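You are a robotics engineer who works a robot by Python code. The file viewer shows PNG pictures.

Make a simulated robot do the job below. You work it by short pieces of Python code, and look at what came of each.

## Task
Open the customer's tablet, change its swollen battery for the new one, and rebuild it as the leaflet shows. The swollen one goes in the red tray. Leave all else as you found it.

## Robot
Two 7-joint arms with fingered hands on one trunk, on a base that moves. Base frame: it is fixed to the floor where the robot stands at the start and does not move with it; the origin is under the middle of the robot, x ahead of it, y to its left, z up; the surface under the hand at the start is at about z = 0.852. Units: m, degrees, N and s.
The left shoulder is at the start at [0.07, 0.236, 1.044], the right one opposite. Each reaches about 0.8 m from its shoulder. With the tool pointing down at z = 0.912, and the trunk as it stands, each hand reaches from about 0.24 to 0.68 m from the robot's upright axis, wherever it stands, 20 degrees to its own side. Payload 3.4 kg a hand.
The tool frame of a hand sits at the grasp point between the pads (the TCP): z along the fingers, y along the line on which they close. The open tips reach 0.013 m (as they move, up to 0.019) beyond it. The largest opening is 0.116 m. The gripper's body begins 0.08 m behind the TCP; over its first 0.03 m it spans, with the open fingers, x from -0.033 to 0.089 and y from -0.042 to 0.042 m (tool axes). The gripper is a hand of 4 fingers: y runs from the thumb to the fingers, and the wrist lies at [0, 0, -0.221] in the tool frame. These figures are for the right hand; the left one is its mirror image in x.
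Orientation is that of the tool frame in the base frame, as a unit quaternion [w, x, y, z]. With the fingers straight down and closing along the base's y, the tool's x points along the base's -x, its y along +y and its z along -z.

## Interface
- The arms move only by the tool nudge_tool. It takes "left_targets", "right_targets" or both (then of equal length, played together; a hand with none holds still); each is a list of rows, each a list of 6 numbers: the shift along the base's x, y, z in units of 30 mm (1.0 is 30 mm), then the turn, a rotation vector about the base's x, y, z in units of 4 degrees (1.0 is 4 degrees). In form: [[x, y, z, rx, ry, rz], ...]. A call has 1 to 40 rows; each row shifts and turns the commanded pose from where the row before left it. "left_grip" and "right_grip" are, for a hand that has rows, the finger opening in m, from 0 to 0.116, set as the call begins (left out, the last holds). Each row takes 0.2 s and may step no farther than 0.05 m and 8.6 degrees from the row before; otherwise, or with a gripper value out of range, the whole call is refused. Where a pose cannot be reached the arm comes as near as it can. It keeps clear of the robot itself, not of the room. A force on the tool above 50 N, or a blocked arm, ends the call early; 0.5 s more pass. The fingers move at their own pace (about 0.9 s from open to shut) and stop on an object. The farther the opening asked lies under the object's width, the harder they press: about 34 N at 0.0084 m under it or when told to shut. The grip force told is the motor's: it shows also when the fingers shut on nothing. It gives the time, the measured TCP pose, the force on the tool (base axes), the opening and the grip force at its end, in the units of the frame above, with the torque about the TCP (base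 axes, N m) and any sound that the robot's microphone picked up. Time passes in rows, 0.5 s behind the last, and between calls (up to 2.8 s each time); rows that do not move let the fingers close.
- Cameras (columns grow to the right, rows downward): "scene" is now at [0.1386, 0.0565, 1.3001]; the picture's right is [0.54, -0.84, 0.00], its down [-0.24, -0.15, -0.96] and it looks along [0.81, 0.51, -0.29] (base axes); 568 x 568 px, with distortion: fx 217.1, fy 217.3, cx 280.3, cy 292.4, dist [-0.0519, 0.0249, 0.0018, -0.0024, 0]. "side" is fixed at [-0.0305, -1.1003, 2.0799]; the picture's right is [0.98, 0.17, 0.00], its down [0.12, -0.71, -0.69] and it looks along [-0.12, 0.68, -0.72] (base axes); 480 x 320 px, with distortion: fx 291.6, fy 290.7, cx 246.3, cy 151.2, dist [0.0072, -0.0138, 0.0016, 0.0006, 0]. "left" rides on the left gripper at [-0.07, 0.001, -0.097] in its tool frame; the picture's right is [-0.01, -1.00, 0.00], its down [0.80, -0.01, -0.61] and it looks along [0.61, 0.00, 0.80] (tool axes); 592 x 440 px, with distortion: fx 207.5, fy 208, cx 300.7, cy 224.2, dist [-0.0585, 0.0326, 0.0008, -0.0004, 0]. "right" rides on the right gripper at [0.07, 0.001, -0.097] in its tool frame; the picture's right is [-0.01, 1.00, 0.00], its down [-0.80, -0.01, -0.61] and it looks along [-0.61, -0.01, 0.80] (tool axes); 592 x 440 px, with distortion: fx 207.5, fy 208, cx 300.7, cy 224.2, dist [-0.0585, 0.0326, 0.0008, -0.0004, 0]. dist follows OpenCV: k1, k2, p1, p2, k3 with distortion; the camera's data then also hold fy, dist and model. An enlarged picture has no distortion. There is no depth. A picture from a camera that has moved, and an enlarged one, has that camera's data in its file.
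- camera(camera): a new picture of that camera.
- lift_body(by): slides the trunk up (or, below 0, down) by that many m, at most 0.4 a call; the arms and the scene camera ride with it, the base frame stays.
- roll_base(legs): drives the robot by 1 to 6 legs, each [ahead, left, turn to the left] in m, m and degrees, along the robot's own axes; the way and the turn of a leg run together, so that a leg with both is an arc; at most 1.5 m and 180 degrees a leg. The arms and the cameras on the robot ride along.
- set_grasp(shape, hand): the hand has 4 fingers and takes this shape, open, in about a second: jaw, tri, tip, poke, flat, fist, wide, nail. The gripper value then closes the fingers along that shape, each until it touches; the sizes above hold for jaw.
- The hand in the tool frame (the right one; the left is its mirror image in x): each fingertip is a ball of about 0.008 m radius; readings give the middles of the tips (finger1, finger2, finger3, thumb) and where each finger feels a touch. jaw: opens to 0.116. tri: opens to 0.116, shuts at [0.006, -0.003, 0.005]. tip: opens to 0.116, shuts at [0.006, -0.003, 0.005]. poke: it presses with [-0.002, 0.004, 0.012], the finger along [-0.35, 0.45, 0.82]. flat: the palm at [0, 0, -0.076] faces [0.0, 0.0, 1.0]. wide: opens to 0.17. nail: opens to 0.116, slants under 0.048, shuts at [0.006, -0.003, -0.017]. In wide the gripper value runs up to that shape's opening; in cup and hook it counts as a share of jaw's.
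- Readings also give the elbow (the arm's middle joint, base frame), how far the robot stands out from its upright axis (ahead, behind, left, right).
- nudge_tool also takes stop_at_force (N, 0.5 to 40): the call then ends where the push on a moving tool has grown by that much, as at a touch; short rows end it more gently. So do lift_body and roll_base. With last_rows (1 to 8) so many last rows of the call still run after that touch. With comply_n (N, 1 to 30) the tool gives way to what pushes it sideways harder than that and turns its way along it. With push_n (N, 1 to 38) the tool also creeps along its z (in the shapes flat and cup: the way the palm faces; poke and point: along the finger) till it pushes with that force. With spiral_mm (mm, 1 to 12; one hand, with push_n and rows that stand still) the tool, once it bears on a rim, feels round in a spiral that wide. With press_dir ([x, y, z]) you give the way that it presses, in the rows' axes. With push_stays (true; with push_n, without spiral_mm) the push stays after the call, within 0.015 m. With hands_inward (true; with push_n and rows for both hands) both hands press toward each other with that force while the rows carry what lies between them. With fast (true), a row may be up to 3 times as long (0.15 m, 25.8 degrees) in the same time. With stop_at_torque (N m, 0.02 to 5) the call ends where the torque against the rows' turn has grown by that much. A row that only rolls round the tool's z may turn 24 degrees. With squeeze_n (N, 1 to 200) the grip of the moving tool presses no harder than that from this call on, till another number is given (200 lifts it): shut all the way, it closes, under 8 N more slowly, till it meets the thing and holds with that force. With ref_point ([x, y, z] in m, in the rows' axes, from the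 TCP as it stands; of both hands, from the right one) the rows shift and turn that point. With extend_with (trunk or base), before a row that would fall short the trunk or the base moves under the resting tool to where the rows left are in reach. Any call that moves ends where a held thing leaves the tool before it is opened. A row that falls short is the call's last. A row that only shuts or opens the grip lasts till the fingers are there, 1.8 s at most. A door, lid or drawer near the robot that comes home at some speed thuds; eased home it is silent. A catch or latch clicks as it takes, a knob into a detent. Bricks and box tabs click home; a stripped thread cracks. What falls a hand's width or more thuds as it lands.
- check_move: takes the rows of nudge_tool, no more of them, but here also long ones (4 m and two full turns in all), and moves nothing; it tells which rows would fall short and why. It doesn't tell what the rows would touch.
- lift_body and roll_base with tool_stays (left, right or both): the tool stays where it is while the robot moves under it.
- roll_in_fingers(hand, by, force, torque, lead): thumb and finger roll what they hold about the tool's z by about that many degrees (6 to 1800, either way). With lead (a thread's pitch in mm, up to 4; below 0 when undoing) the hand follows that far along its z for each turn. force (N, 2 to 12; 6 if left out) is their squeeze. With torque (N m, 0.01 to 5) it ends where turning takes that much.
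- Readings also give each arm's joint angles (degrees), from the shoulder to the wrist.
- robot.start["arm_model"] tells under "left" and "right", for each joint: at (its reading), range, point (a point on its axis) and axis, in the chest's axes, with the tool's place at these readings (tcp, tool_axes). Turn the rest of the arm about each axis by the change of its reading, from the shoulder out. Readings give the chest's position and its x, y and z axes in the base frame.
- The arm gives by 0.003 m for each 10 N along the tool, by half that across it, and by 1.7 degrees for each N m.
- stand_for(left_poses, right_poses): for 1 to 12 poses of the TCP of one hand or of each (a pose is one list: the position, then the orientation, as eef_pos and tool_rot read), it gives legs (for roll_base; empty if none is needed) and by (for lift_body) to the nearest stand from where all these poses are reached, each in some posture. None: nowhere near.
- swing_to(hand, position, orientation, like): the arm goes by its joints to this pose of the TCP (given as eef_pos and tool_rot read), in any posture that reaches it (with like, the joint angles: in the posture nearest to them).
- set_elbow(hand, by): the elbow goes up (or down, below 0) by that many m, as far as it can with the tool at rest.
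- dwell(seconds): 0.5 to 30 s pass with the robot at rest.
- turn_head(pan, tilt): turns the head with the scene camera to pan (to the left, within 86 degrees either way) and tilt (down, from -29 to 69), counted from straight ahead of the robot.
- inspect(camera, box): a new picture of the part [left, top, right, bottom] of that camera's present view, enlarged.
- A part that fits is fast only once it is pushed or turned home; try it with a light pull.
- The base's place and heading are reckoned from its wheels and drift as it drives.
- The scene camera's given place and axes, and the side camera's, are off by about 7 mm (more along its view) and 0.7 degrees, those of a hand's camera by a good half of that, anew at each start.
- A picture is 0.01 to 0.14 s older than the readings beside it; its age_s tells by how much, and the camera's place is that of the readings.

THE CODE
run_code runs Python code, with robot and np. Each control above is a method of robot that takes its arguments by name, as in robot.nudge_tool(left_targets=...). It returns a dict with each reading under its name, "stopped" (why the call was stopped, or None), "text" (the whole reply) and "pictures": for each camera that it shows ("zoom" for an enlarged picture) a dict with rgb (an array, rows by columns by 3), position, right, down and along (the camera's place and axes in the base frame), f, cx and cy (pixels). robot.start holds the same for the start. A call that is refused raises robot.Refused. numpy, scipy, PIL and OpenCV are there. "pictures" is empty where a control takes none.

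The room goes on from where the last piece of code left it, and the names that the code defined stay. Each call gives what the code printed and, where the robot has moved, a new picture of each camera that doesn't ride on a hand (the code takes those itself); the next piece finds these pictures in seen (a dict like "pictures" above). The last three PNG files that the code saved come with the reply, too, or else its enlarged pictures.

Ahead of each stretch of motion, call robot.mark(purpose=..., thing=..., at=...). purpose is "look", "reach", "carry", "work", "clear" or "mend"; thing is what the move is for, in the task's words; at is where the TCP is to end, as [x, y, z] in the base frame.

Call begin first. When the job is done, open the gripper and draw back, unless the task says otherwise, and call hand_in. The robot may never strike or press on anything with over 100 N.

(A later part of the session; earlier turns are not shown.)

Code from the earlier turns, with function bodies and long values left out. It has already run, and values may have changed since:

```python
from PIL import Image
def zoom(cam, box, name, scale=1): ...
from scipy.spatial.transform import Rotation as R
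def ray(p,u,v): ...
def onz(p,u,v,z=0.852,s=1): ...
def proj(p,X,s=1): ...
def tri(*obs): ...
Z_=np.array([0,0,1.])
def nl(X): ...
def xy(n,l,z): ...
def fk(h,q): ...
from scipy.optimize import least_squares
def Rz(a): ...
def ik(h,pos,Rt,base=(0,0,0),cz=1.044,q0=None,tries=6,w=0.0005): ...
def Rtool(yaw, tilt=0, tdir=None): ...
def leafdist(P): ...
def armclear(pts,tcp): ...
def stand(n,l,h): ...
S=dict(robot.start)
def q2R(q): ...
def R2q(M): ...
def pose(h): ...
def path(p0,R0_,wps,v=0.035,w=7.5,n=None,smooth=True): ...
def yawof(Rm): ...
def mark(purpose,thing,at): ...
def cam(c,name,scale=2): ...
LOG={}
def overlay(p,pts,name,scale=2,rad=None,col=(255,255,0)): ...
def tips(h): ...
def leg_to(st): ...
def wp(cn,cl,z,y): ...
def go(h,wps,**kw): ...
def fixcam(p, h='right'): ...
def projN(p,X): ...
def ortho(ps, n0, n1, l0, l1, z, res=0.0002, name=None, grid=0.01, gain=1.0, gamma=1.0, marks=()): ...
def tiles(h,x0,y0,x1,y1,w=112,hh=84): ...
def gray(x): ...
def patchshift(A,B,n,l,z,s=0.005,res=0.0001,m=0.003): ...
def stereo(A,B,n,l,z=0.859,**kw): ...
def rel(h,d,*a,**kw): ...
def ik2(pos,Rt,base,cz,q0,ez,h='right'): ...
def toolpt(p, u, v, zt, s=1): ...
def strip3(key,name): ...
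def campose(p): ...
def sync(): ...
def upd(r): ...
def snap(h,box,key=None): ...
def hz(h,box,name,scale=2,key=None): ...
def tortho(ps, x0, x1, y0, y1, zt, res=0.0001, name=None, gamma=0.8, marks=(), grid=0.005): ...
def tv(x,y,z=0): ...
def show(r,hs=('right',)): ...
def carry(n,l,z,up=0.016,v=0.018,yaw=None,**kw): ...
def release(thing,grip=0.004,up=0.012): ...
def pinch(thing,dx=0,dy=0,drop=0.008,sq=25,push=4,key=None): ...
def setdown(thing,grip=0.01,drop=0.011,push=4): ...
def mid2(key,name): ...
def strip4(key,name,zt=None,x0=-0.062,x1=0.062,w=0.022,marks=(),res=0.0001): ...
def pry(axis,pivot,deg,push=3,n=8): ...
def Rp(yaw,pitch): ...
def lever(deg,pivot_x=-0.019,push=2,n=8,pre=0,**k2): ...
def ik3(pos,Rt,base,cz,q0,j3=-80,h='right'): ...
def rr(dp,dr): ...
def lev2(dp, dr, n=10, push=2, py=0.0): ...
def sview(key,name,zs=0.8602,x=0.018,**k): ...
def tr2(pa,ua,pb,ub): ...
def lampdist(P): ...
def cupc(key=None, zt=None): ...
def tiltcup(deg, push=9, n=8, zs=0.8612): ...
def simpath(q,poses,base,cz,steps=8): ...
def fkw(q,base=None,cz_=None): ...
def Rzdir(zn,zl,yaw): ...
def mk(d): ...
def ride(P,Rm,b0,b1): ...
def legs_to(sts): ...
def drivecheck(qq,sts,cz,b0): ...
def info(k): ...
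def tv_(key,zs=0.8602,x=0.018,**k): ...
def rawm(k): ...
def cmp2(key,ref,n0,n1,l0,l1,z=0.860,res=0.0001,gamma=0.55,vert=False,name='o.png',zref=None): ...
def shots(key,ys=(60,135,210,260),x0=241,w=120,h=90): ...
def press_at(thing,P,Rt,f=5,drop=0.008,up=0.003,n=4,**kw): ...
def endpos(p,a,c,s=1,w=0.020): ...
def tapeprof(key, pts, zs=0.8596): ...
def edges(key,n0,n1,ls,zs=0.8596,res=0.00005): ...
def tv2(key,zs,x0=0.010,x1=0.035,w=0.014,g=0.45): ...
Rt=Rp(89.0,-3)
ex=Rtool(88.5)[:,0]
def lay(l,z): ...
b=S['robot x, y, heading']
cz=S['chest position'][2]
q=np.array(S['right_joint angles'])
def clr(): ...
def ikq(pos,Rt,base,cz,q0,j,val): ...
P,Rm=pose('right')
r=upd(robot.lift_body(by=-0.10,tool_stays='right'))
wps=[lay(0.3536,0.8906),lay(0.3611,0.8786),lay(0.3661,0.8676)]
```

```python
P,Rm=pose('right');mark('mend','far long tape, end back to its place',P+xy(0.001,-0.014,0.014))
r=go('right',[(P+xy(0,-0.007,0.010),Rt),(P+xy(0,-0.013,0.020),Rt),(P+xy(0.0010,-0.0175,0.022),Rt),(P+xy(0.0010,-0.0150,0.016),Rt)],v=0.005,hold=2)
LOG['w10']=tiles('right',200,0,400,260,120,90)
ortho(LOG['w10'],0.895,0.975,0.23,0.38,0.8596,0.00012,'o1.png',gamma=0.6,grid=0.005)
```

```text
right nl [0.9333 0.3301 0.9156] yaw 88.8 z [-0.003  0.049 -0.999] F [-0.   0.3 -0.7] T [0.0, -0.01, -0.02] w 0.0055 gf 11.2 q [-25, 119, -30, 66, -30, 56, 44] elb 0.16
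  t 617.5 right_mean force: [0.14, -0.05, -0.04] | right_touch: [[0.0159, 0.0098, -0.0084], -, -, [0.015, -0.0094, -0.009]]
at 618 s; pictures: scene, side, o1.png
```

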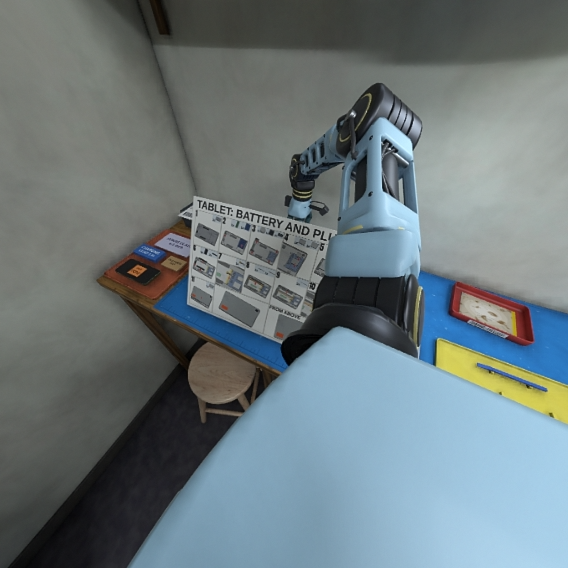

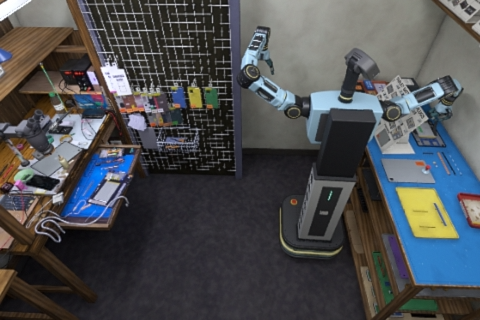

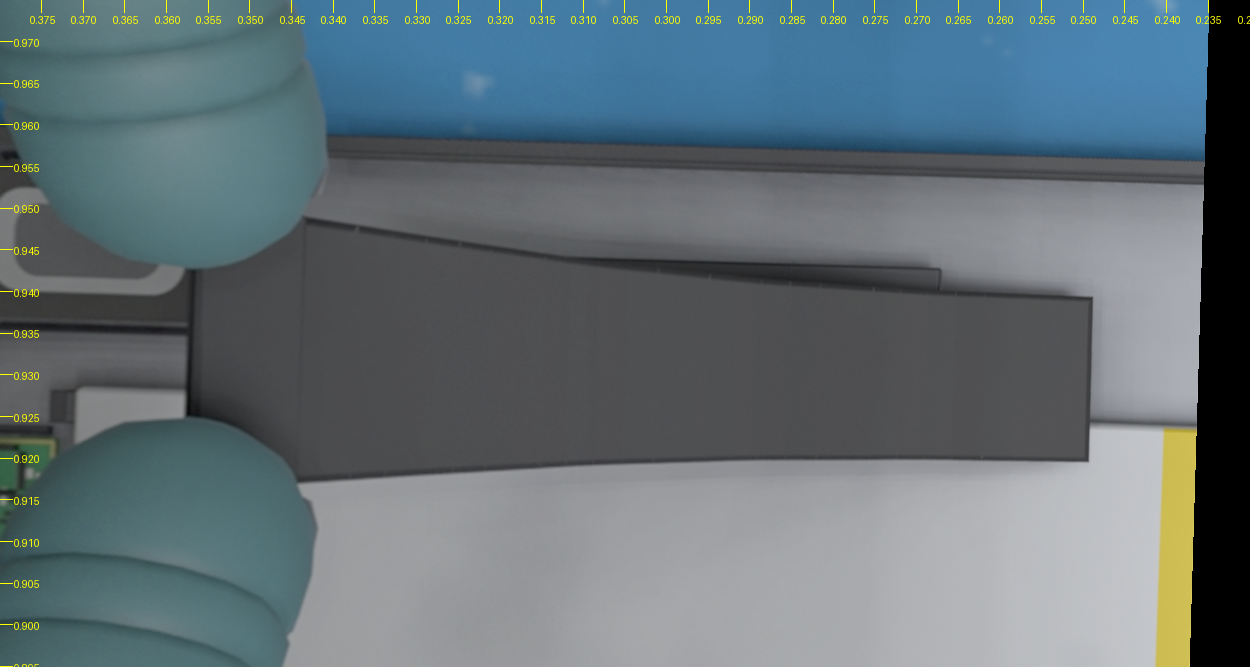

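```python
PW=pose('right')[0]+xy(0.0005,0.0017,0);mark('carry','far long tape',xy(0.935,0.3666,0.853))
def lay(dl,z): return (PW-ex*dl+(z-0.9156)*Z_,Rt)
r=go('right',[lay(0,0.9156),lay(0.0068,0.9066),lay(0.0105,0.9005)],v=0.003,hold=2)
LOG['w11']=tiles('right',200,0,400,260,120,90)
ortho(LOG['w11'],0.895,0.975,0.23,0.38,0.8596,0.00012,'o1.png',gamma=0.6,grid=0.005)
```

```text
right nl [0.9351 0.3426 0.9012] yaw 88.8 z [ 0.001  0.06  -0.998] F [-0.  -0.1 -0.4] T [-0.02, 0.0, 0.01] w 0.0055 gf 11.6 q [-31, 117, -24, 63, -31, 55, 45] elb 0.14
  t 619.6 right_mean force: [0.4, 0.35, 0.21] | right_touch: [[0.0149, 0.0097, -0.0092], -, -, [0.0145, -0.0106, -0.0084]]
at 620 s; pictures: scene, side, o1.png
```

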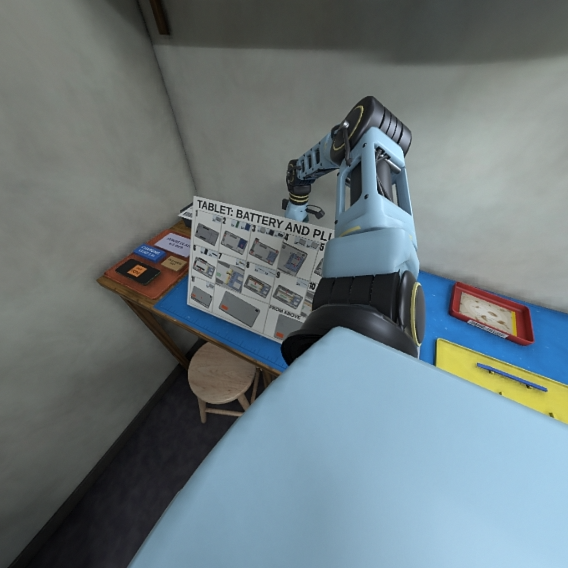

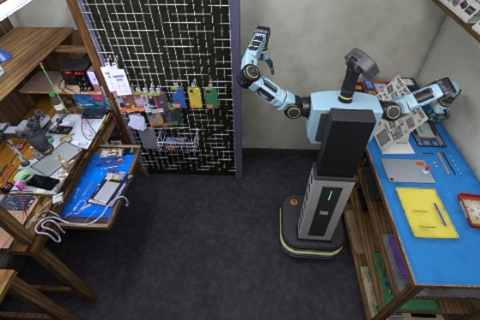

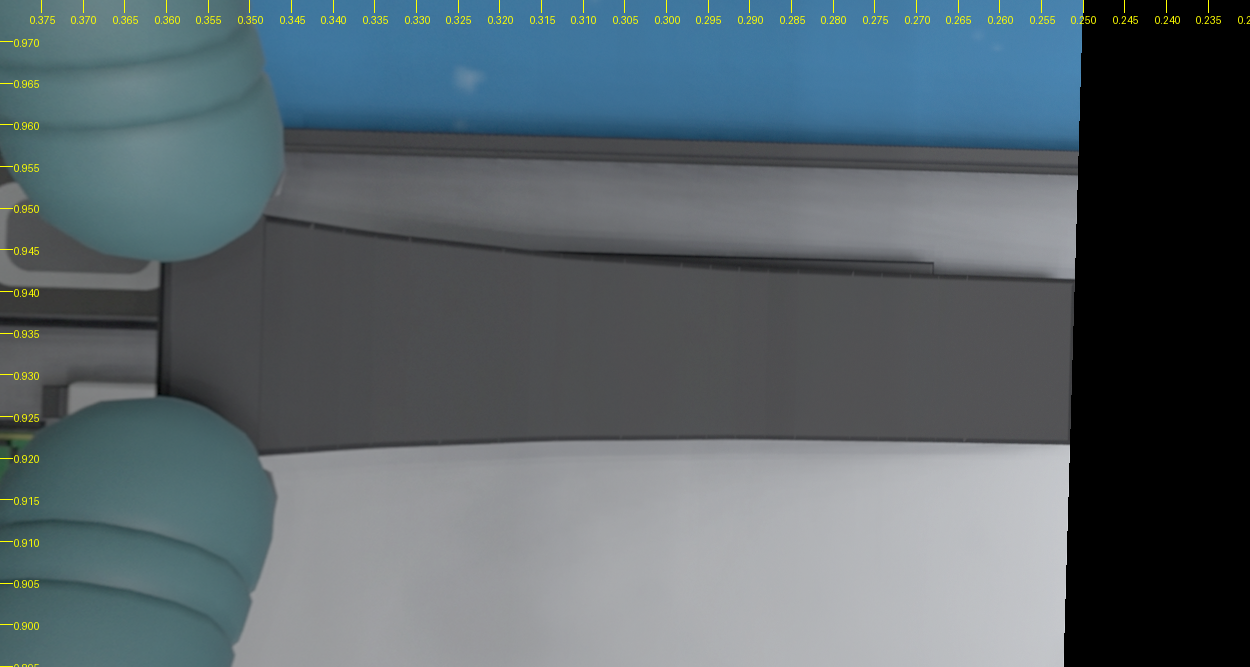

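```python
PW=pose('right')[0]+xy(-0.0004,0,0)
def lay(dl,z): return (PW-ex*(dl-0.0105)+(z-0.9012)*Z_,Rt)
r=go('right',[lay(0.019,0.886),lay(0.0255,0.875),lay(0.031,0.865),lay(0.0335,0.859)],v=0.0035,hold=2,stop_at_force=2.2);print(clr())
LOG['w12']=tiles('right',200,0,400,260,120,90)
ortho(LOG['w12'],0.895,0.975,0.26,0.40,0.8596,0.00012,'o1.png',gamma=0.6,grid=0.005)
```

```text
right nl [0.9347 0.3652 0.8587] yaw 89.3 z [ 0.     0.051 -0.999] F [0.7 0.3 0.4] T [-0.02, 0.02, 0.01] w 0.0055 gf 11.2 q [-53, 116, -6, 54, -28, 55, 44] elb 0.11
  t 623.4 right_mean force: [-0.09, 0.38, 0.17] | right_touch: [[0.0161, 0.01, -0.0089], -, -, [0.0147, -0.0096, -0.0094]]
0.098
at 623 s; pictures: scene, side, o1.png
```

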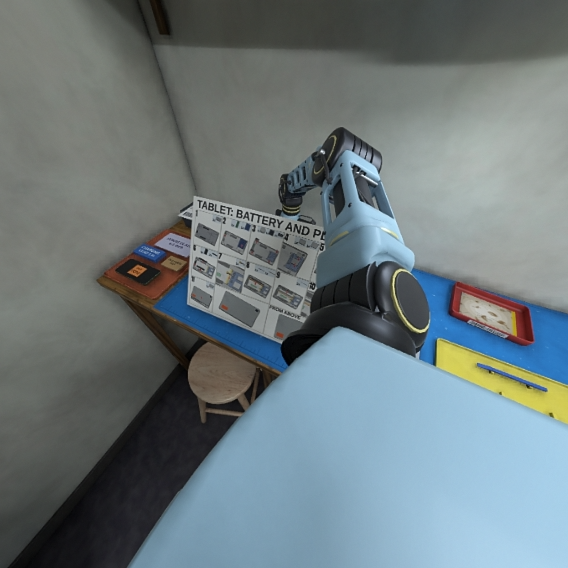

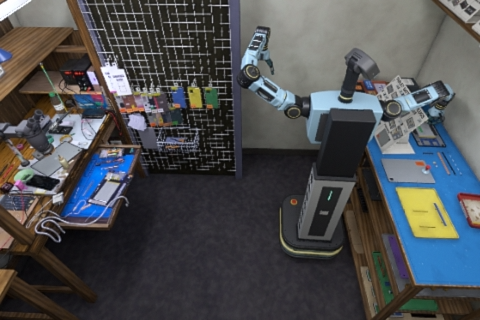

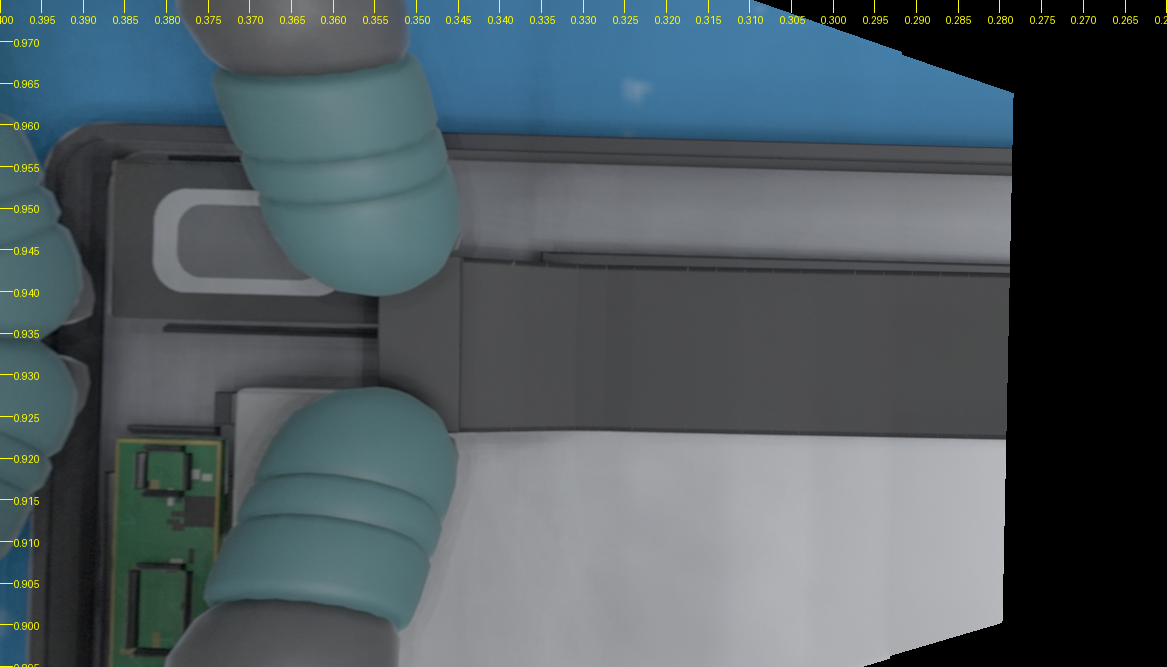

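```python
r=rel('right',-ex*0.001-0.0045*Z_,3)
P,Rm=pose('right');mark('clear','far long tape',P+0.004*Z_)
r=upd(robot.nudge_tool(right_targets=[[0]*6]*4,push_n=2.5,right_grip=0.017));show(r)
r=rel('right',[0,0,0.006],3,hold=1)
LOG['w13']=tiles('right',200,0,400,260,120,90)
ortho(LOG['w13'],0.895,0.975,0.26,0.40,0.8596,0.00012,'o1.png',gamma=0.6,grid=0.005)
```

```text
right nl [0.9357 0.3688 0.8553] yaw 89.3 z [ 0.001  0.052 -0.999] F [0.3 1.3 1.5] T [-0.05, 0.0, 0.0] w 0.0055 gf 10.7 q [-55, 116, -5, 53, -28, 54, 43] elb 0.10
  t 624.5 right_touch: [[0.016, 0.0103, -0.0089], -, -, [0.0159, -0.0098, -0.0095]]
right nl [0.9366 0.3671 0.8523] yaw 89.2 z [ 0.002  0.05  -0.999] F [-0.4 -0.2 -0.5] T [-0.02, -0.05, -0.01] w 0.0169 gf 0.0 q [-56, 116, -5, 52, -27, 54, 43] elb 0.11
  t 626.3 right_mean force: [0.01, 0.14, -0.05]
right nl [0.9353 0.3662 0.8573] yaw 89.3 z [ 0.003  0.052 -0.999] F [ 0.5 -0.8 -0.9] T [0.05, -0.01, -0.01] w 0.0169 gf 0.1 q [-53, 116, -6, 53, -28, 54, 44] elb 0.10
  t 627.3
at 627 s; pictures: scene, side, o1.png
```

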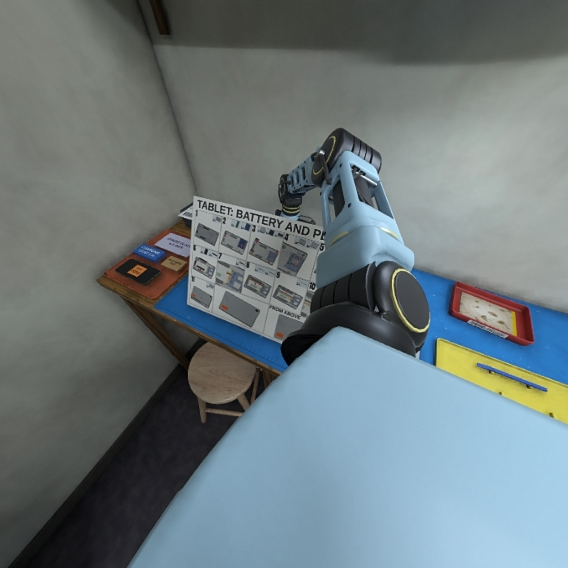

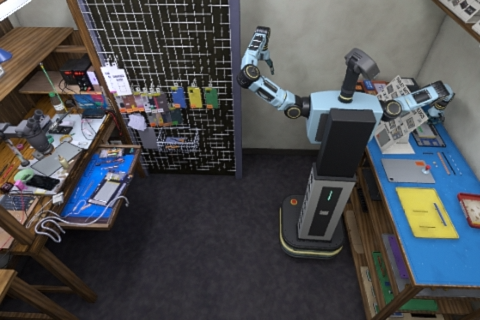

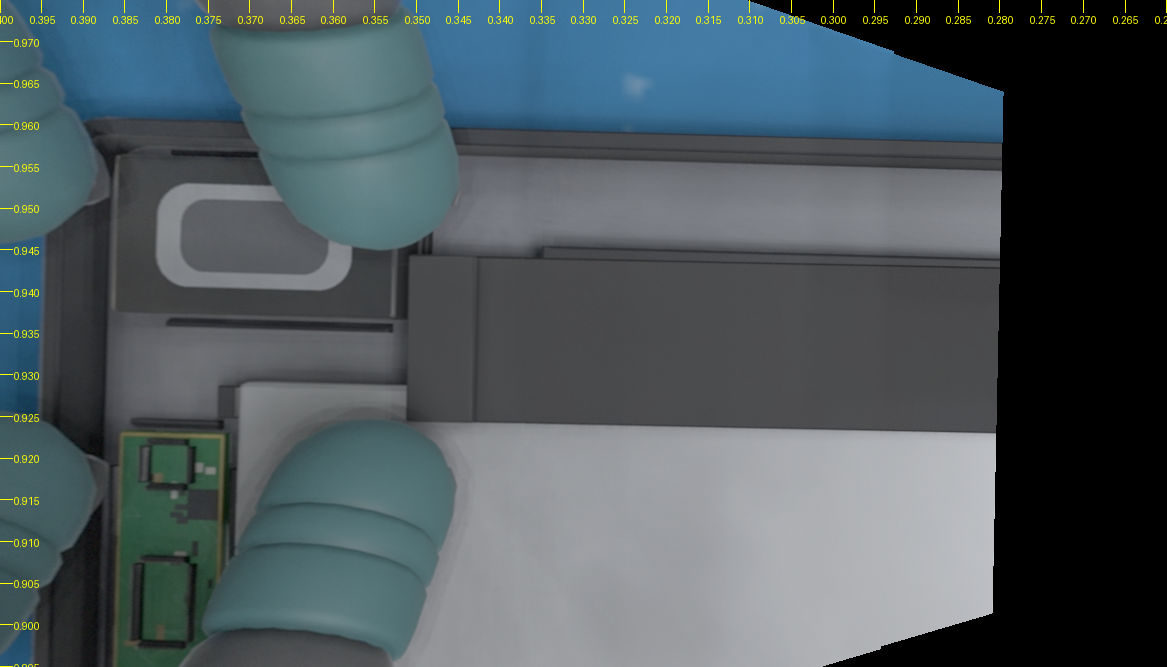

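```python
Rt=Rp(88.5,0)
P=press_at('press the far tape down',xy(0.9355,0.310,0.8555),Rt,f=6,grip=0.0,squeeze_n=4,drop=0.009)
r=rel('right',[0,0,0.006],2)
P=press_at('press the far tape down',xy(0.935,0.292,0.8555),Rt,f=6,drop=0.009);print(clr())
LOG['w14']=tiles('right',215,0,390,300,120,90)
ortho(LOG['w14'],0.895,0.975,0.205,0.365,0.8596,0.00012,'o1.png',gamma=0.6,grid=0.005)
for k in ['l%d'%i for i in range(1,19)]: info(k)
```

```text
right nl [0.9356 0.3119 0.8561] yaw 88.7 z [-0.003 -0.    -1.   ] F [-0.2 -0.6 -0.5] T [-0.02, 0.02, 0.01] w 0.0 gf 3.5 q [-37, 114, -23, 63, -32, 52, 44] elb 0.13
  t 628.9 
right nl [0.9369 0.3113 0.8504] yaw 88.6 z [-0.004 -0.001 -1.   ] F [ 0.7 -0.1 -1.1] T [-0.02, -0.01, 0.02] w 0.0 gf 3.6 q [-38, 113, -21, 62, -32, 52, 44] elb 0.12
  t 630.6 stopped in row 5 (right hand): the force on the tool changed by as much as was asked
right nl [0.9361 0.3102 0.8509] yaw 88.6 z [-0.001 -0.001 -1.   ] F [0.1 0.5 5.7] T [0.03, 0.0, -0.04] w 0.0 gf 3.8 q [-39, 113, -21, 62, -32, 52, 44] elb 0.12
  t 631.5 right_mean force: [0.36, 0.13, 3.78]
right nl [0.9363 0.3108 0.8534] yaw 88.7 z [-0.004 -0.001 -1.   ] F [ 0.2 -0.3 -0.3] T [-0.01, 0.0, 0.05] w 0.0 gf 4.5 q [-37, 113, -22, 63, -32, 52, 44] elb 0.13
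  t 632.3 
right nl [0.9338 0.2914 0.8558] yaw 88.1 z [ 0.004  0.002 -1.   ] F [-0.6  0.1  0.4] T [-0.06, -0.03, -0.01] w 0.0 gf 3.5 q [-29, 115, -32, 68, -32, 49, 44] elb 0.14
  t 633.3 
right nl [0.9348 0.2925 0.8506] yaw 88.1 z [ 0.004  0.002 -1.   ] F [ 0.2 -0.2  0.6] T [-0.01, 0.02, 0.0] w 0.0 gf 4.7 q [-30, 114, -30, 67, -32, 49, 44] elb 0.13
  t 634.8 stopped in row 5 (right hand): the force on the tool changed by as much as was asked
right nl [0.9347 0.2922 0.8508] yaw 88.2 z [ 0.008  0.001 -1.   ] F [0.3 0.  7. ] T [0.01, 0.02, -0.01] w 0.0 gf 3.6 q [-31, 114, -30, 67, -32, 49, 44] elb 0.13
  t 635.8 right_mean force: [0.66, -0.38, 4.18]
0.117
l1 2 (444, 592, 3) (array([0.8589, 0.2482, 0.8559]), np.float64(88.93))
l2 2 (444, 592, 3) (array([0.8583, 0.2462, 0.8505]), np.float64(88.88))
l3 2 (444, 592, 3) (array([0.8595, 0.2453, 0.8562]), np.float64(88.78))
l4 2 (444, 592, 3) (array([0.8582, 0.2447, 0.8507]), np.float64(88.87))
l5 2 (444, 592, 3) (array([0.8587, 0.2435, 0.857 ]), np.float64(89.28))
l6 2 (444, 592, 3) (array([0.8592, 0.2459, 0.8495]), np.float64(89.35))
l7 2 (444, 592, 3) (array([0.8619, 0.2448, 0.8557]), np.float64(89.24))
l8 2 (444, 592, 3) (array([0.8588, 0.2431, 0.8514]), np.float64(89.24))
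l9 2 (444, 592, 3) (array([0.8595, 0.2438, 0.8512]), np.float64(89.33))
l10 2 (444, 592, 3) (array([0.8582, 0.2422, 0.85  ]), np.float64(89.01))
l11 2 (444, 592, 3) (array([0.8621, 0.2419, 0.8496]), np.float64(89.13))
l12 2 (444, 592, 3) (array([0.862 , 0.2422, 0.8496]), np.float64(89.11))
l13 2 (444, 592, 3) (array([0.8607, 0.2426, 0.8578]), np.float64(89.05))
l14 2 (444, 592, 3) (array([0.8585, 0.2631, 0.8563]), np.float64(89.13))
l15 2 (444, 592, 3) (array([0.8591, 0.2622, 0.8506]), np.float64(89.15))
l16 2 (444, 592, 3) (array([0.8593, 0.2619, 0.8535]), np.float64(89.09))
l17 2 (444, 592, 3) (array([0.8358, 0.051 , 0.8507]), np.float64(89.1))
l18 2 (444, 592, 3) (array([0.8341, 0.0506, 0.8431]), np.float64(89.04))
at 636 s; pictures: scene, side, o1.png
```

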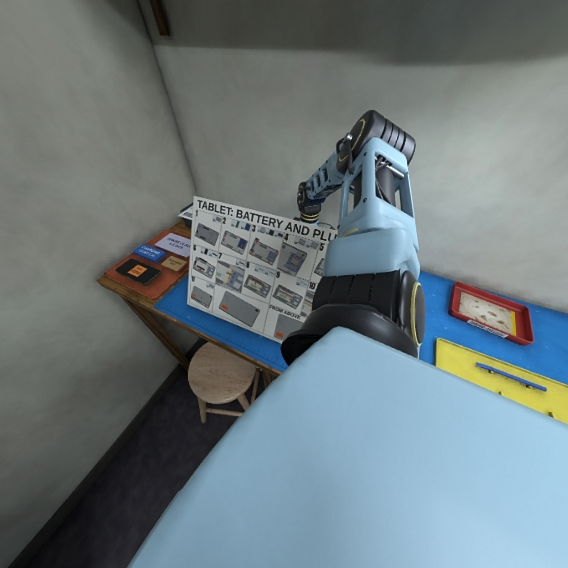

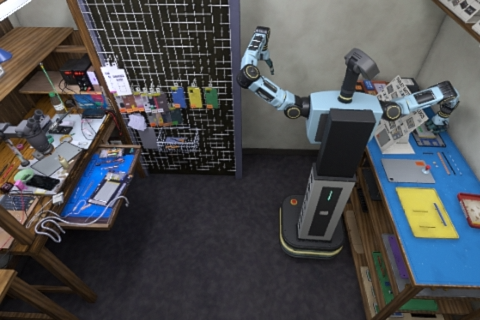

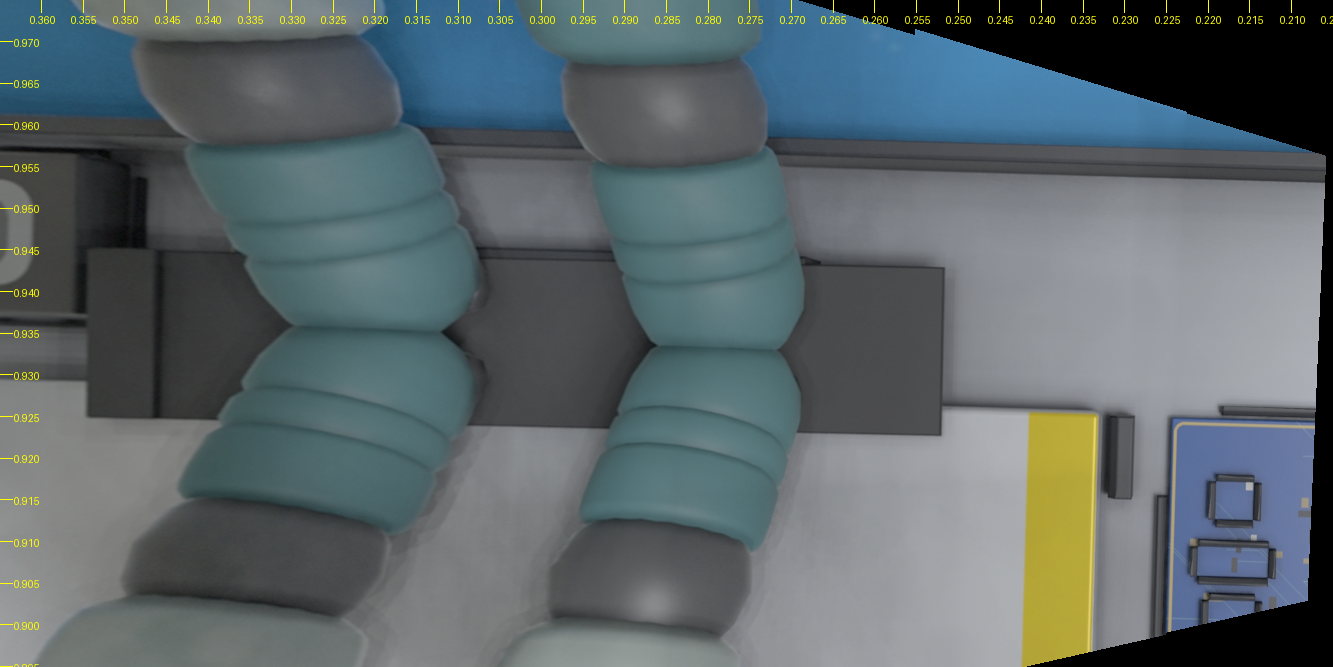

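```python
b=S['robot x, y, heading'];q=np.array(S['right_joint angles'])
Rt=Rp(88.5,0)
seq=[(xy(0.93,0.28,0.875),Rt),(xy(0.834,0.051,0.865),Rt),(xy(0.834,0.051,0.843),Rt),(xy(0.864,0.266,0.85),Rt),(xy(0.879,0.02,0.843),Rt),(xy(0.885,0.30,0.85),Rt),(xy(0.888,0.36,0.85),Rt),(xy(0.944,0.02,0.843),Rt),(xy(0.918,0.30,0.85),Rt),(xy(0.921,0.361,0.85),Rt),(xy(0.826,0.1,0.843),Rp(178,0)),(xy(0.882,0.218,0.85),Rp(178,0))]
for czz in(1.177,1.23,1.277):
    print(czz);qq=simpath(q,seq,b,czz,steps=5)
```

```text
1.177
   [0.93  0.28  0.875] yaw 88 err 0.000 [-23. 119. -39.  73. -30.  50.  43.] clr 0.119 lamp 0.208 elbow [0.74 0.13 1.27]
   [0.834 0.051 0.865] yaw 88 err 0.000 [ 13. 137. -95. 115. -24.  24.  18.] clr 0.103 lamp 0.162 elbow [0.69 0.02 1.35]
   [0.834 0.051 0.843] yaw 88 err 0.000 [ 12. 133. -95. 113. -24.  21.  18.] clr 0.098 lamp 0.164 elbow [0.7  0.02 1.34]
   [0.864 0.266 0.85 ] yaw 88 err 0.000 [-22. 127. -45.  93. -27.  35.  47.] clr 0.093 lamp 0.165 elbow [0.72 0.14 1.31]
   [0.879 0.02  0.843] yaw 88 err 0.000 [  18.  129. -102.  101.  -19.   28.    9.] clr 0.108 lamp 0.171 elbow [0.71 0.01 1.32]
   [0.885 0.3   0.85 ] yaw 88 err 0.000 [-30. 123. -35.  82. -28.  41.  49.] clr 0.110 lamp 0.174 elbow [0.73 0.15 1.28]
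   [0.888 0.36  0.85 ] yaw 88 err 0.000 [-46. 124. -18.  69. -26.  48.  51.] clr 0.100 lamp 0.207 elbow [0.72 0.18 1.26]
   [0.944 0.02  0.843] yaw 88 err 0.000 [  12.  120. -100.   81.   -6.   38.   -1.] clr 0.114 lamp 0.189 elbow [0.73 0.03 1.29]
   [0.918 0.3   0.85 ] yaw 88 err 0.000 [-37. 121. -32.  72. -21.  46.  41.] clr 0.115 lamp 0.192 elbow [0.73 0.16 1.26]
   [0.921 0.361 0.85 ] yaw 88 err 0.000 [-56. 123. -14.  57. -19.  53.  44.] clr 0.096 lamp 0.223 elbow [0.72 0.19 1.23]
   [0.826 0.1   0.843] yaw 178 err 0.000 [ 13. 132. -87. 115. -41.  23. -49.] clr 0.084 lamp 0.168 elbow [0.71 0.03 1.33]
   [0.882 0.218 0.85 ] yaw 178 err 0.000 [  1. 120. -61.  94. -44.  39. -38.] clr 0.091 lamp 0.169 elbow [0.73 0.07 1.29]
1.23
   [0.93  0.28  0.875] yaw 88 err 0.000 [-34. 112. -29.  68. -34.  46.  45.] clr 0.142 lamp 0.182 elbow [0.75 0.13 1.29]
   [0.834 0.051 0.865] yaw 88 err 0.000 [ 10. 127. -95. 110. -20.  17.  15.] clr 0.109 lamp 0.133 elbow [0.72 0.03 1.37]
   [0.834 0.051 0.843] yaw 88 err 0.000 [ 10. 123. -96. 108. -20.  15.  15.] clr 0.105 lamp 0.134 elbow [0.73 0.04 1.35]
   [0.864 0.266 0.85 ] yaw 88 err 0.000 [-34. 121. -37.  88. -27.  30.  47.] clr 0.102 lamp 0.141 elbow [0.73 0.15 1.32]
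   [0.879 0.02  0.843] yaw 88 err 0.000 [  16.  119. -104.   96.  -11.   23.    2.] clr 0.117 lamp 0.149 elbow [0.74 0.02 1.33]
   [0.885 0.3   0.85 ] yaw 88 err 0.000 [-44. 118. -26.  77. -27.  37.  48.] clr 0.118 lamp 0.151 elbow [0.74 0.16 1.3 ]
   [0.888 0.36  0.85 ] yaw 88 err 0.000 [-62. 122.  -8.  64. -24.  44.  49.] clr 0.107 lamp 0.190 elbow [0.73 0.2  1.27]
   [0.944 0.02  0.843] yaw 88 err 0.000 [  1. 110. -96.  76.   9.  35. -10.] clr 0.123 lamp 0.170 elbow [0.75 0.06 1.3 ]
   [0.918 0.3   0.85 ] yaw 88 err 0.000 [-55. 120. -23.  66. -13.  41.  37.] clr 0.123 lamp 0.174 elbow [0.73 0.18 1.28]
   [0.921 0.361 0.85 ] yaw 88 err 0.088 [-65. 116.  -0.  57. -30.  47.  49.] clr 0.112 lamp 0.208 elbow [0.73 0.18 1.26]
   [0.826 0.1   0.843] yaw 178 err 0.000 [  8. 122. -87. 110. -42.  17. -47.] clr 0.092 lamp 0.142 elbow [0.73 0.04 1.35]
   [0.882 0.218 0.85 ] yaw 178 err 0.000 [ -1. 111. -60.  89. -50.  36. -35.] clr 0.100 lamp 0.145 elbow [0.75 0.08 1.31]
1.277
   [0.93  0.28  0.875] yaw 88 err 0.000 [-54. 107. -11.  62. -35.  44.  44.] clr 0.148 lamp 0.144 elbow [0.75 0.14 1.3 ]
   [0.834 0.051 0.865] yaw 88 err 0.000 [  6. 117. -95. 105. -10.  13.   7.] clr 0.113 lamp 0.114 elbow [0.74 0.05 1.38]
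   [0.834 0.051 0.843] yaw 88 err 0.000 [  7. 113. -95. 102. -10.  11.   7.] clr 0.109 lamp 0.116 elbow [0.75 0.05 1.36]
   [0.864 0.266 0.85 ] yaw 88 err 0.000 [-50. 117. -26.  82. -22.  27.  44.] clr 0.107 lamp 0.127 elbow [0.74 0.17 1.33]
   [0.879 0.02  0.843] yaw 88 err 0.000 [   8.  110. -101.   89.    7.   20.  -11.] clr 0.121 lamp 0.136 elbow [0.75 0.04 1.34]
   [0.885 0.3   0.85 ] yaw 88 err 0.000 [-63. 119. -15.  70. -16.  33.  41.] clr 0.120 lamp 0.138 elbow [0.73 0.19 1.31]
   [0.888 0.36  0.85 ] yaw 88 err 0.191 [-65. 115.  -0.  67. -37.  37.  57.] clr 0.118 lamp 0.181 elbow [0.74 0.18 1.3 ]
   [0.944 0.02  0.843] yaw 88 err 0.000 [-14. 102. -86.  69.  19.  34. -16.] clr 0.128 lamp 0.161 elbow [0.76 0.07 1.3 ]
   [0.918 0.3   0.85 ] yaw 88 err 0.063 [-65. 108.  -0.  63. -37.  41.  48.] clr 0.132 lamp 0.165 elbow [0.75 0.15 1.29]
   [0.921 0.361 0.85 ] yaw 88 err 0.322 [-65. 113.  -0.  64. -36.  37.  53.] clr 0.128 lamp 0.185 elbow [0.74 0.17 1.3 ]
   [0.826 0.1   0.843] yaw 178 err 0.039 [  1. 113. -83. 103. -37.  12. -51.] clr 0.097 lamp 0.127 elbow [0.75 0.06 1.36]
   [0.882 0.218 0.85 ] yaw 178 err 0.000 [-10. 104. -53.  83. -52.  33. -34.] clr 0.105 lamp 0.130 elbow [0.76 0.08 1.32]
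at 636 s; pictures: none, as the robot has not moved
```

```python
def tv3(key,zs,x0=0.005,x1=0.068,w=0.016,g=0.7,res=0.00008):
    ps=LOG[key];P,Rm=ps[0]['pose'];zt=(zs-(P+Rm[:,0]*0.04)[2])/Rm[2,2]
    return tortho(ps,x0,x1,-w,w,zt,res,None,gamma=g,grid=0.005)
def row(ims,name='o.png'):
    W=Image.new('RGB',(sum(i.width for i in ims),max(i.height for i in ims)));x=0
    for im in ims: W.paste(im,(x,0));x+=im.width
    W.save(name)
row([tv3('l14',0.860),tv3('l15',0.860),tv3('l16',0.863),tv3('l18',0.854)])
for k in['l14','l15','l16','l17','l18']: print(k,nl(LOG[k][0]['pose'][1][:,2]).round(3))
```

```text
l14 [-0.004  0.012 -1.   ]
l15 [-0.006  0.011 -1.   ]
l16 [-0.004  0.013 -1.   ]
l17 [-0.    -0.002 -1.   ]
l18 [ 0.001 -0.004 -1.   ]
at 636 s; pictures: o.png
```

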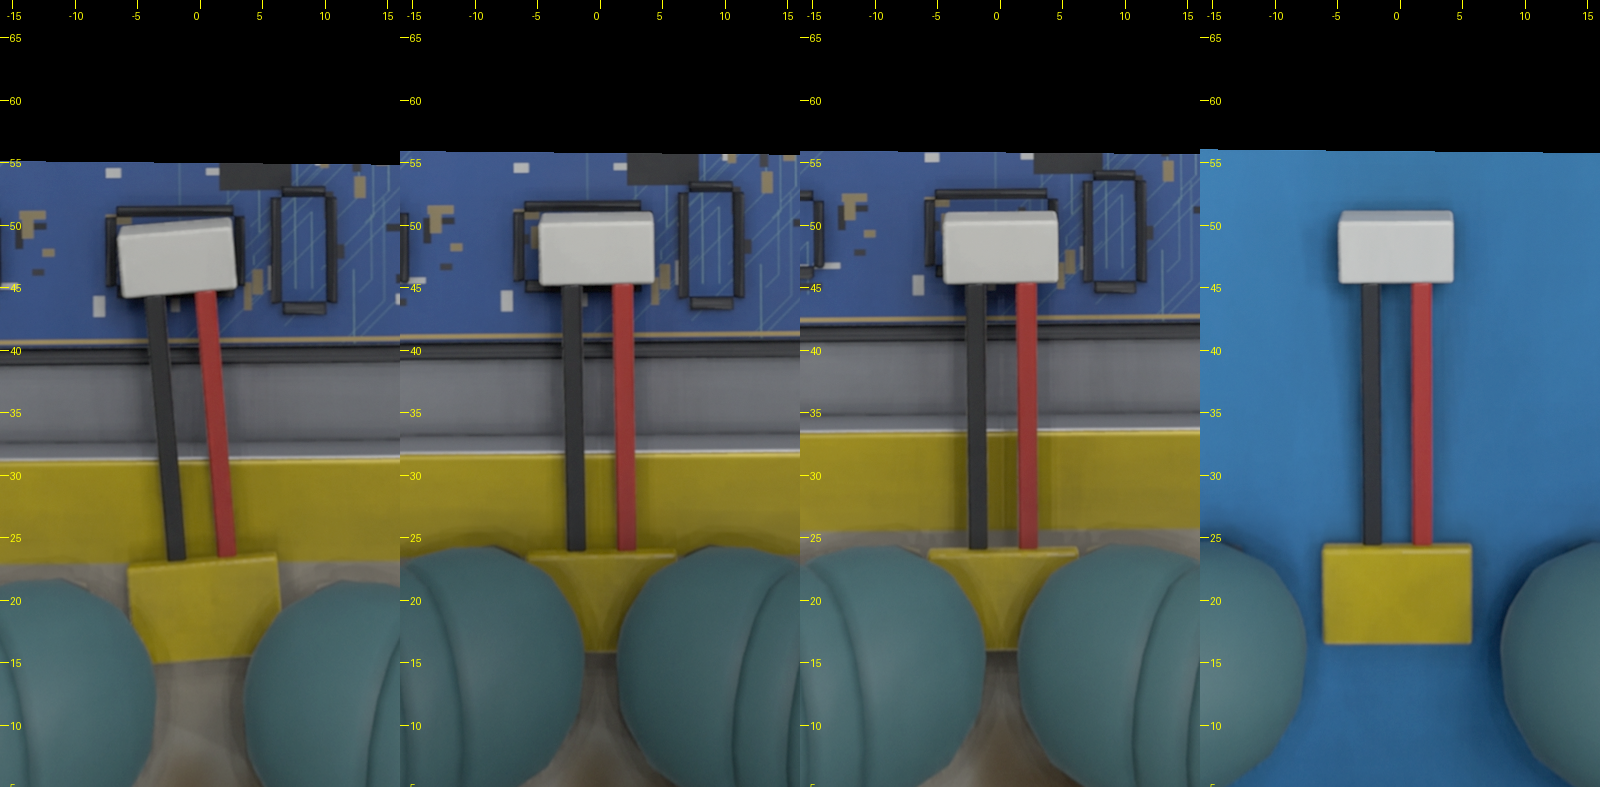

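```python
Rt=Rp(88.6,-0.7)
wps=[(xy(0.932,0.287,0.868),Rt),(xy(0.88,0.16,0.878),Rt),(xy(0.835,0.06,0.866),Rt),(xy(0.8322,0.0512,0.851),Rt)]
mark('reach','battery lead',xy(0.8322,0.0512,0.843))
r=go('right',wps,v=0.028,grip=0.006,hold=1);print(clr())
def shots2(key,ys=(90,150,200),x0=251,w=100,h=75): return shots(key,ys,x0,w,h)
shots2('d1');row([tv3('d1',0.854),tv3('l18',0.854)])
```

```text
right nl [0.8312 0.0514 0.8479] yaw 88.7 z [-0.004  0.008 -1.   ] F [-0.6  0.2  0. ] T [0.02, 0.01, 0.0] w 0.0062 gf 0.1 q [13, 133, -96, 113, -23, 22, 16] elb 0.23
  t 639.1 
0.101
d1 [0.8312 0.0514 0.8479] 88.74
at 639 s; pictures: scene, side, o.png
```

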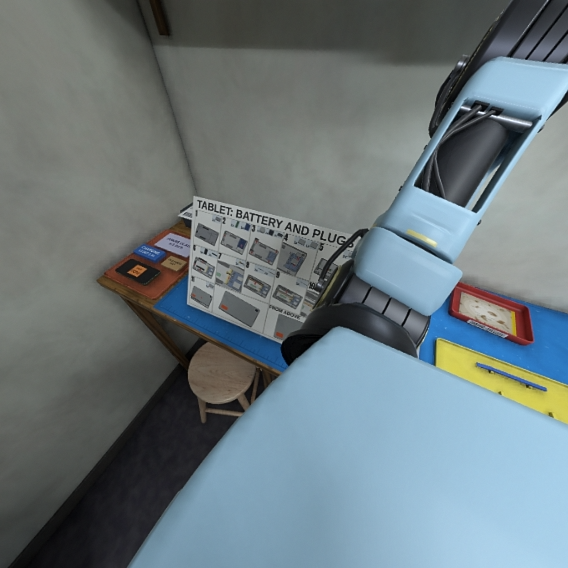

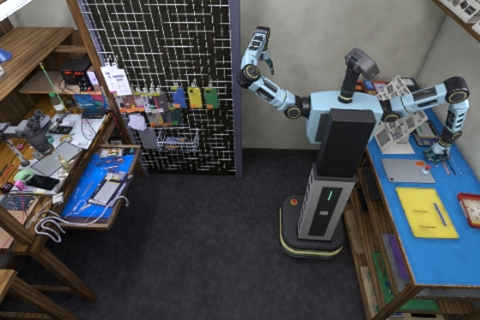

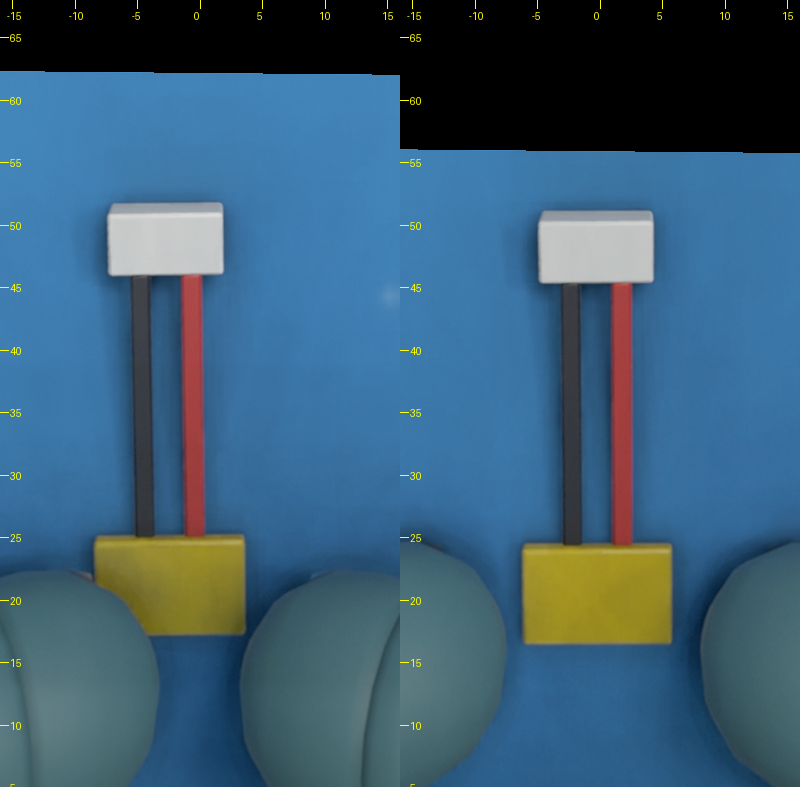

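```python
r=rel('right',tv(0.0019,-0.0025,0),1)
pinch('battery lead',drop=0.007,sq=7,push=3)
r=upd(robot.nudge_tool(right_targets=[[0]*6]*3,right_grip=0.0,squeeze_n=12,push_n=3));show(r);print(S['right_fingertips'])
mark('carry','battery lead',xy(0.864,0.266,0.851))
r=rel('right',[0,0,0.012],4)
shots2('d2');P=pose('right')[0];row([tv3('d2',P[2]+0.0108),tv3('l16',0.863)])
```

```text
right nl [0.8339 0.05   0.8473] yaw 88.7 z [-0.003  0.007 -1.   ] F [-0.4 -0.   0. ] T [-0.02, 0.05, -0.03] w 0.0062 gf 0.1 q [14, 133, -96, 112, -23, 22, 16] elb 0.23
  t 639.8 
right nl [0.836  0.0509 0.8439] yaw 88.7 z [-0.004  0.006 -1.   ] F [-1.7 -0.2  1.6] T [-0.01, -0.01, 0.04] w 0.0058 gf 0.0 q [13, 132, -96, 111, -23, 21, 16] elb 0.23
  t 641.5 right_touch: [[0.0232, 0.0081, -0.0089], -, [-0.014, -0.0078, -0.0085], [0.0189, -0.008, -0.0092]] | stopped in row 5 (right hand): the force on the tool changed by as much as was asked
right nl [0.8358 0.0506 0.8441] yaw 88.7 z [-0.003  0.005 -1.   ] F [0.8 0.4 3.9] T [-0.05, -0.01, -0.02] w 0.0058 gf 0.1 q [13, 132, -96, 111, -23, 21, 16] elb 0.23
  t 642.2 right_mean force: [-0.52, 0.12, 2.14] | right_touch: [[0.0206, 0.0078, -0.0079], -, [-0.015, -0.0081, -0.0075], [0.019, -0.0073, -0.0078]]
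right nl [0.836  0.0505 0.844 ] yaw 88.7 z [-0.004  0.005 -1.   ] F [0.2 0.6 1. ] T [0.0, -0.01, 0.04] w 0.0009 gf 7.2 q [13, 132, -96, 111, -23, 22, 16] elb 0.23
  t 643.1 right_mean force: [0.15, -0.18, 4.08] | right_touch: [[0.0188, 0.0061, -0.0094], -, -, [0.0175, -0.0056, -0.0083]]
[[0.0182, 0.0099, -0.0166], [-0.0192, 0.0058, -0.0196], [-0.0192, -0.0062, -0.0193], [0.0191, -0.0092, -0.0173]]
right nl [0.8361 0.0507 0.8441] yaw 88.7 z [-0.004  0.006 -1.   ] F [ 0.2 -1.2  3.3] T [-0.04, 0.01, 0.0] w 0.0008 gf 12.1 q [13, 132, -96, 111, -23, 22, 16] elb 0.23
  t 643.9 right_mean force: [-0.01, -0.23, 2.02] | right_touch: [[0.0184, 0.0067, -0.0089], -, -, [0.0179, -0.0063, -0.0081]]
[[0.0184, 0.0088, -0.018], [-0.0194, 0.0049, -0.0197], [-0.0192, -0.0062, -0.0193], [0.0191, -0.0092, -0.0173]]
right nl [0.8345 0.051  0.8546] yaw 88.7 z [-0.004  0.006 -1.   ] F [0.1 1.4 0.2] T [0.03, 0.01, 0.01] w 0.0 gf 11.9 q [13, 134, -96, 112, -23, 23, 16] elb 0.24
  t 645.1 right_touch: [[0.0165, 0.0066, -0.0069], -, -, [0.0173, -0.0043, -0.01]]
d2 [0.8345 0.051  0.8546] 88.65
at 645 s; pictures: scene, side, o.png
```

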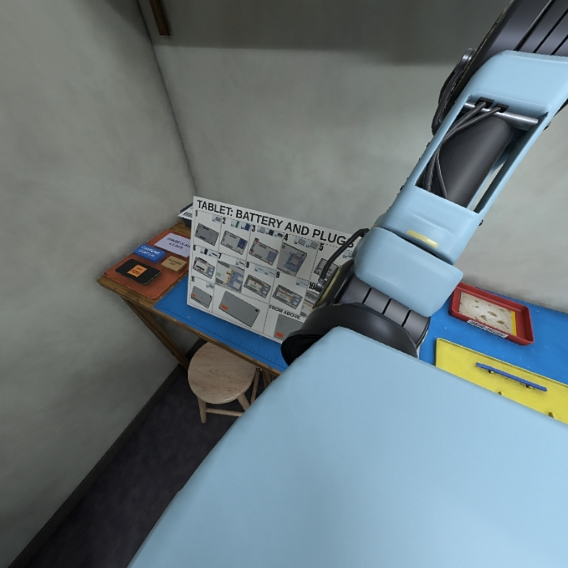

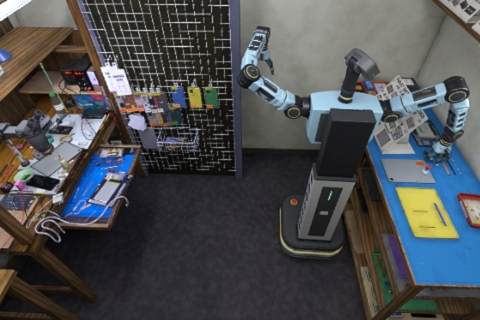

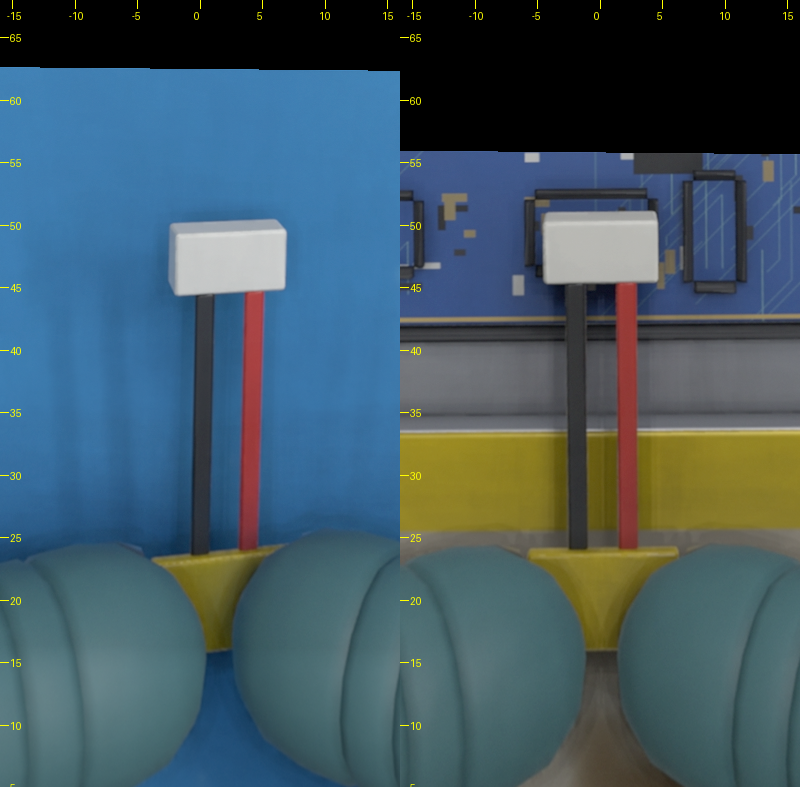

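```python
def Rroll(Rt,deg):  # roll about the tool's x; deg>0 lifts the +y side
    ax=Rt[:,0];s=np.sign(np.cross(ax,Rt[:,1])[2]);return R.from_rotvec(ax*s*np.radians(deg)).as_matrix()@Rt
Rt=Rroll(Rp(88.5,-0.4),9);print(nl(Rt[:,1]))
PL=np.array([0.0475,0.002,-0.009])
T=xy(0.8638,0.2182,0.865)-Rt@PL;print(nl(T))
r=go('right',[(xy(0.838,0.075,0.87),Rp(88.6,-0.4)),(T+xy(-0.004,-0.03,0.014),Rt),(T,Rt)],v=0.016,hold=2,squeeze_n=9,grip=0.0);print(clr())
shots2('d3');ortho(LOG['d3'],0.845,0.885,0.203,0.26,0.858,0.00005,'o.png',gamma=0.7,grid=0.002)
```

```text
[-0.9874  0.0248  0.1564]
[0.8656 0.2657 0.8561]
right nl [0.8685 0.2649 0.8555] yaw 88.7 z [-0.153  0.01  -0.988] F [ 0.4  0.1 -0.4] T [-0.03, 0.0, -0.01] w 0.0001 gf 9.0 q [-14, 118, -46, 83, -26, 48, 41] elb 0.16
  t 648.8 right_mean force: [0.58, 0.27, -0.69] | right_touch: [[0.0194, 0.0063, -0.0083], -, -, [0.0187, -0.0051, -0.009]]
0.122
d3 [0.8685 0.2649 0.8555] 88.73
at 649 s; pictures: scene, side, o.png
```

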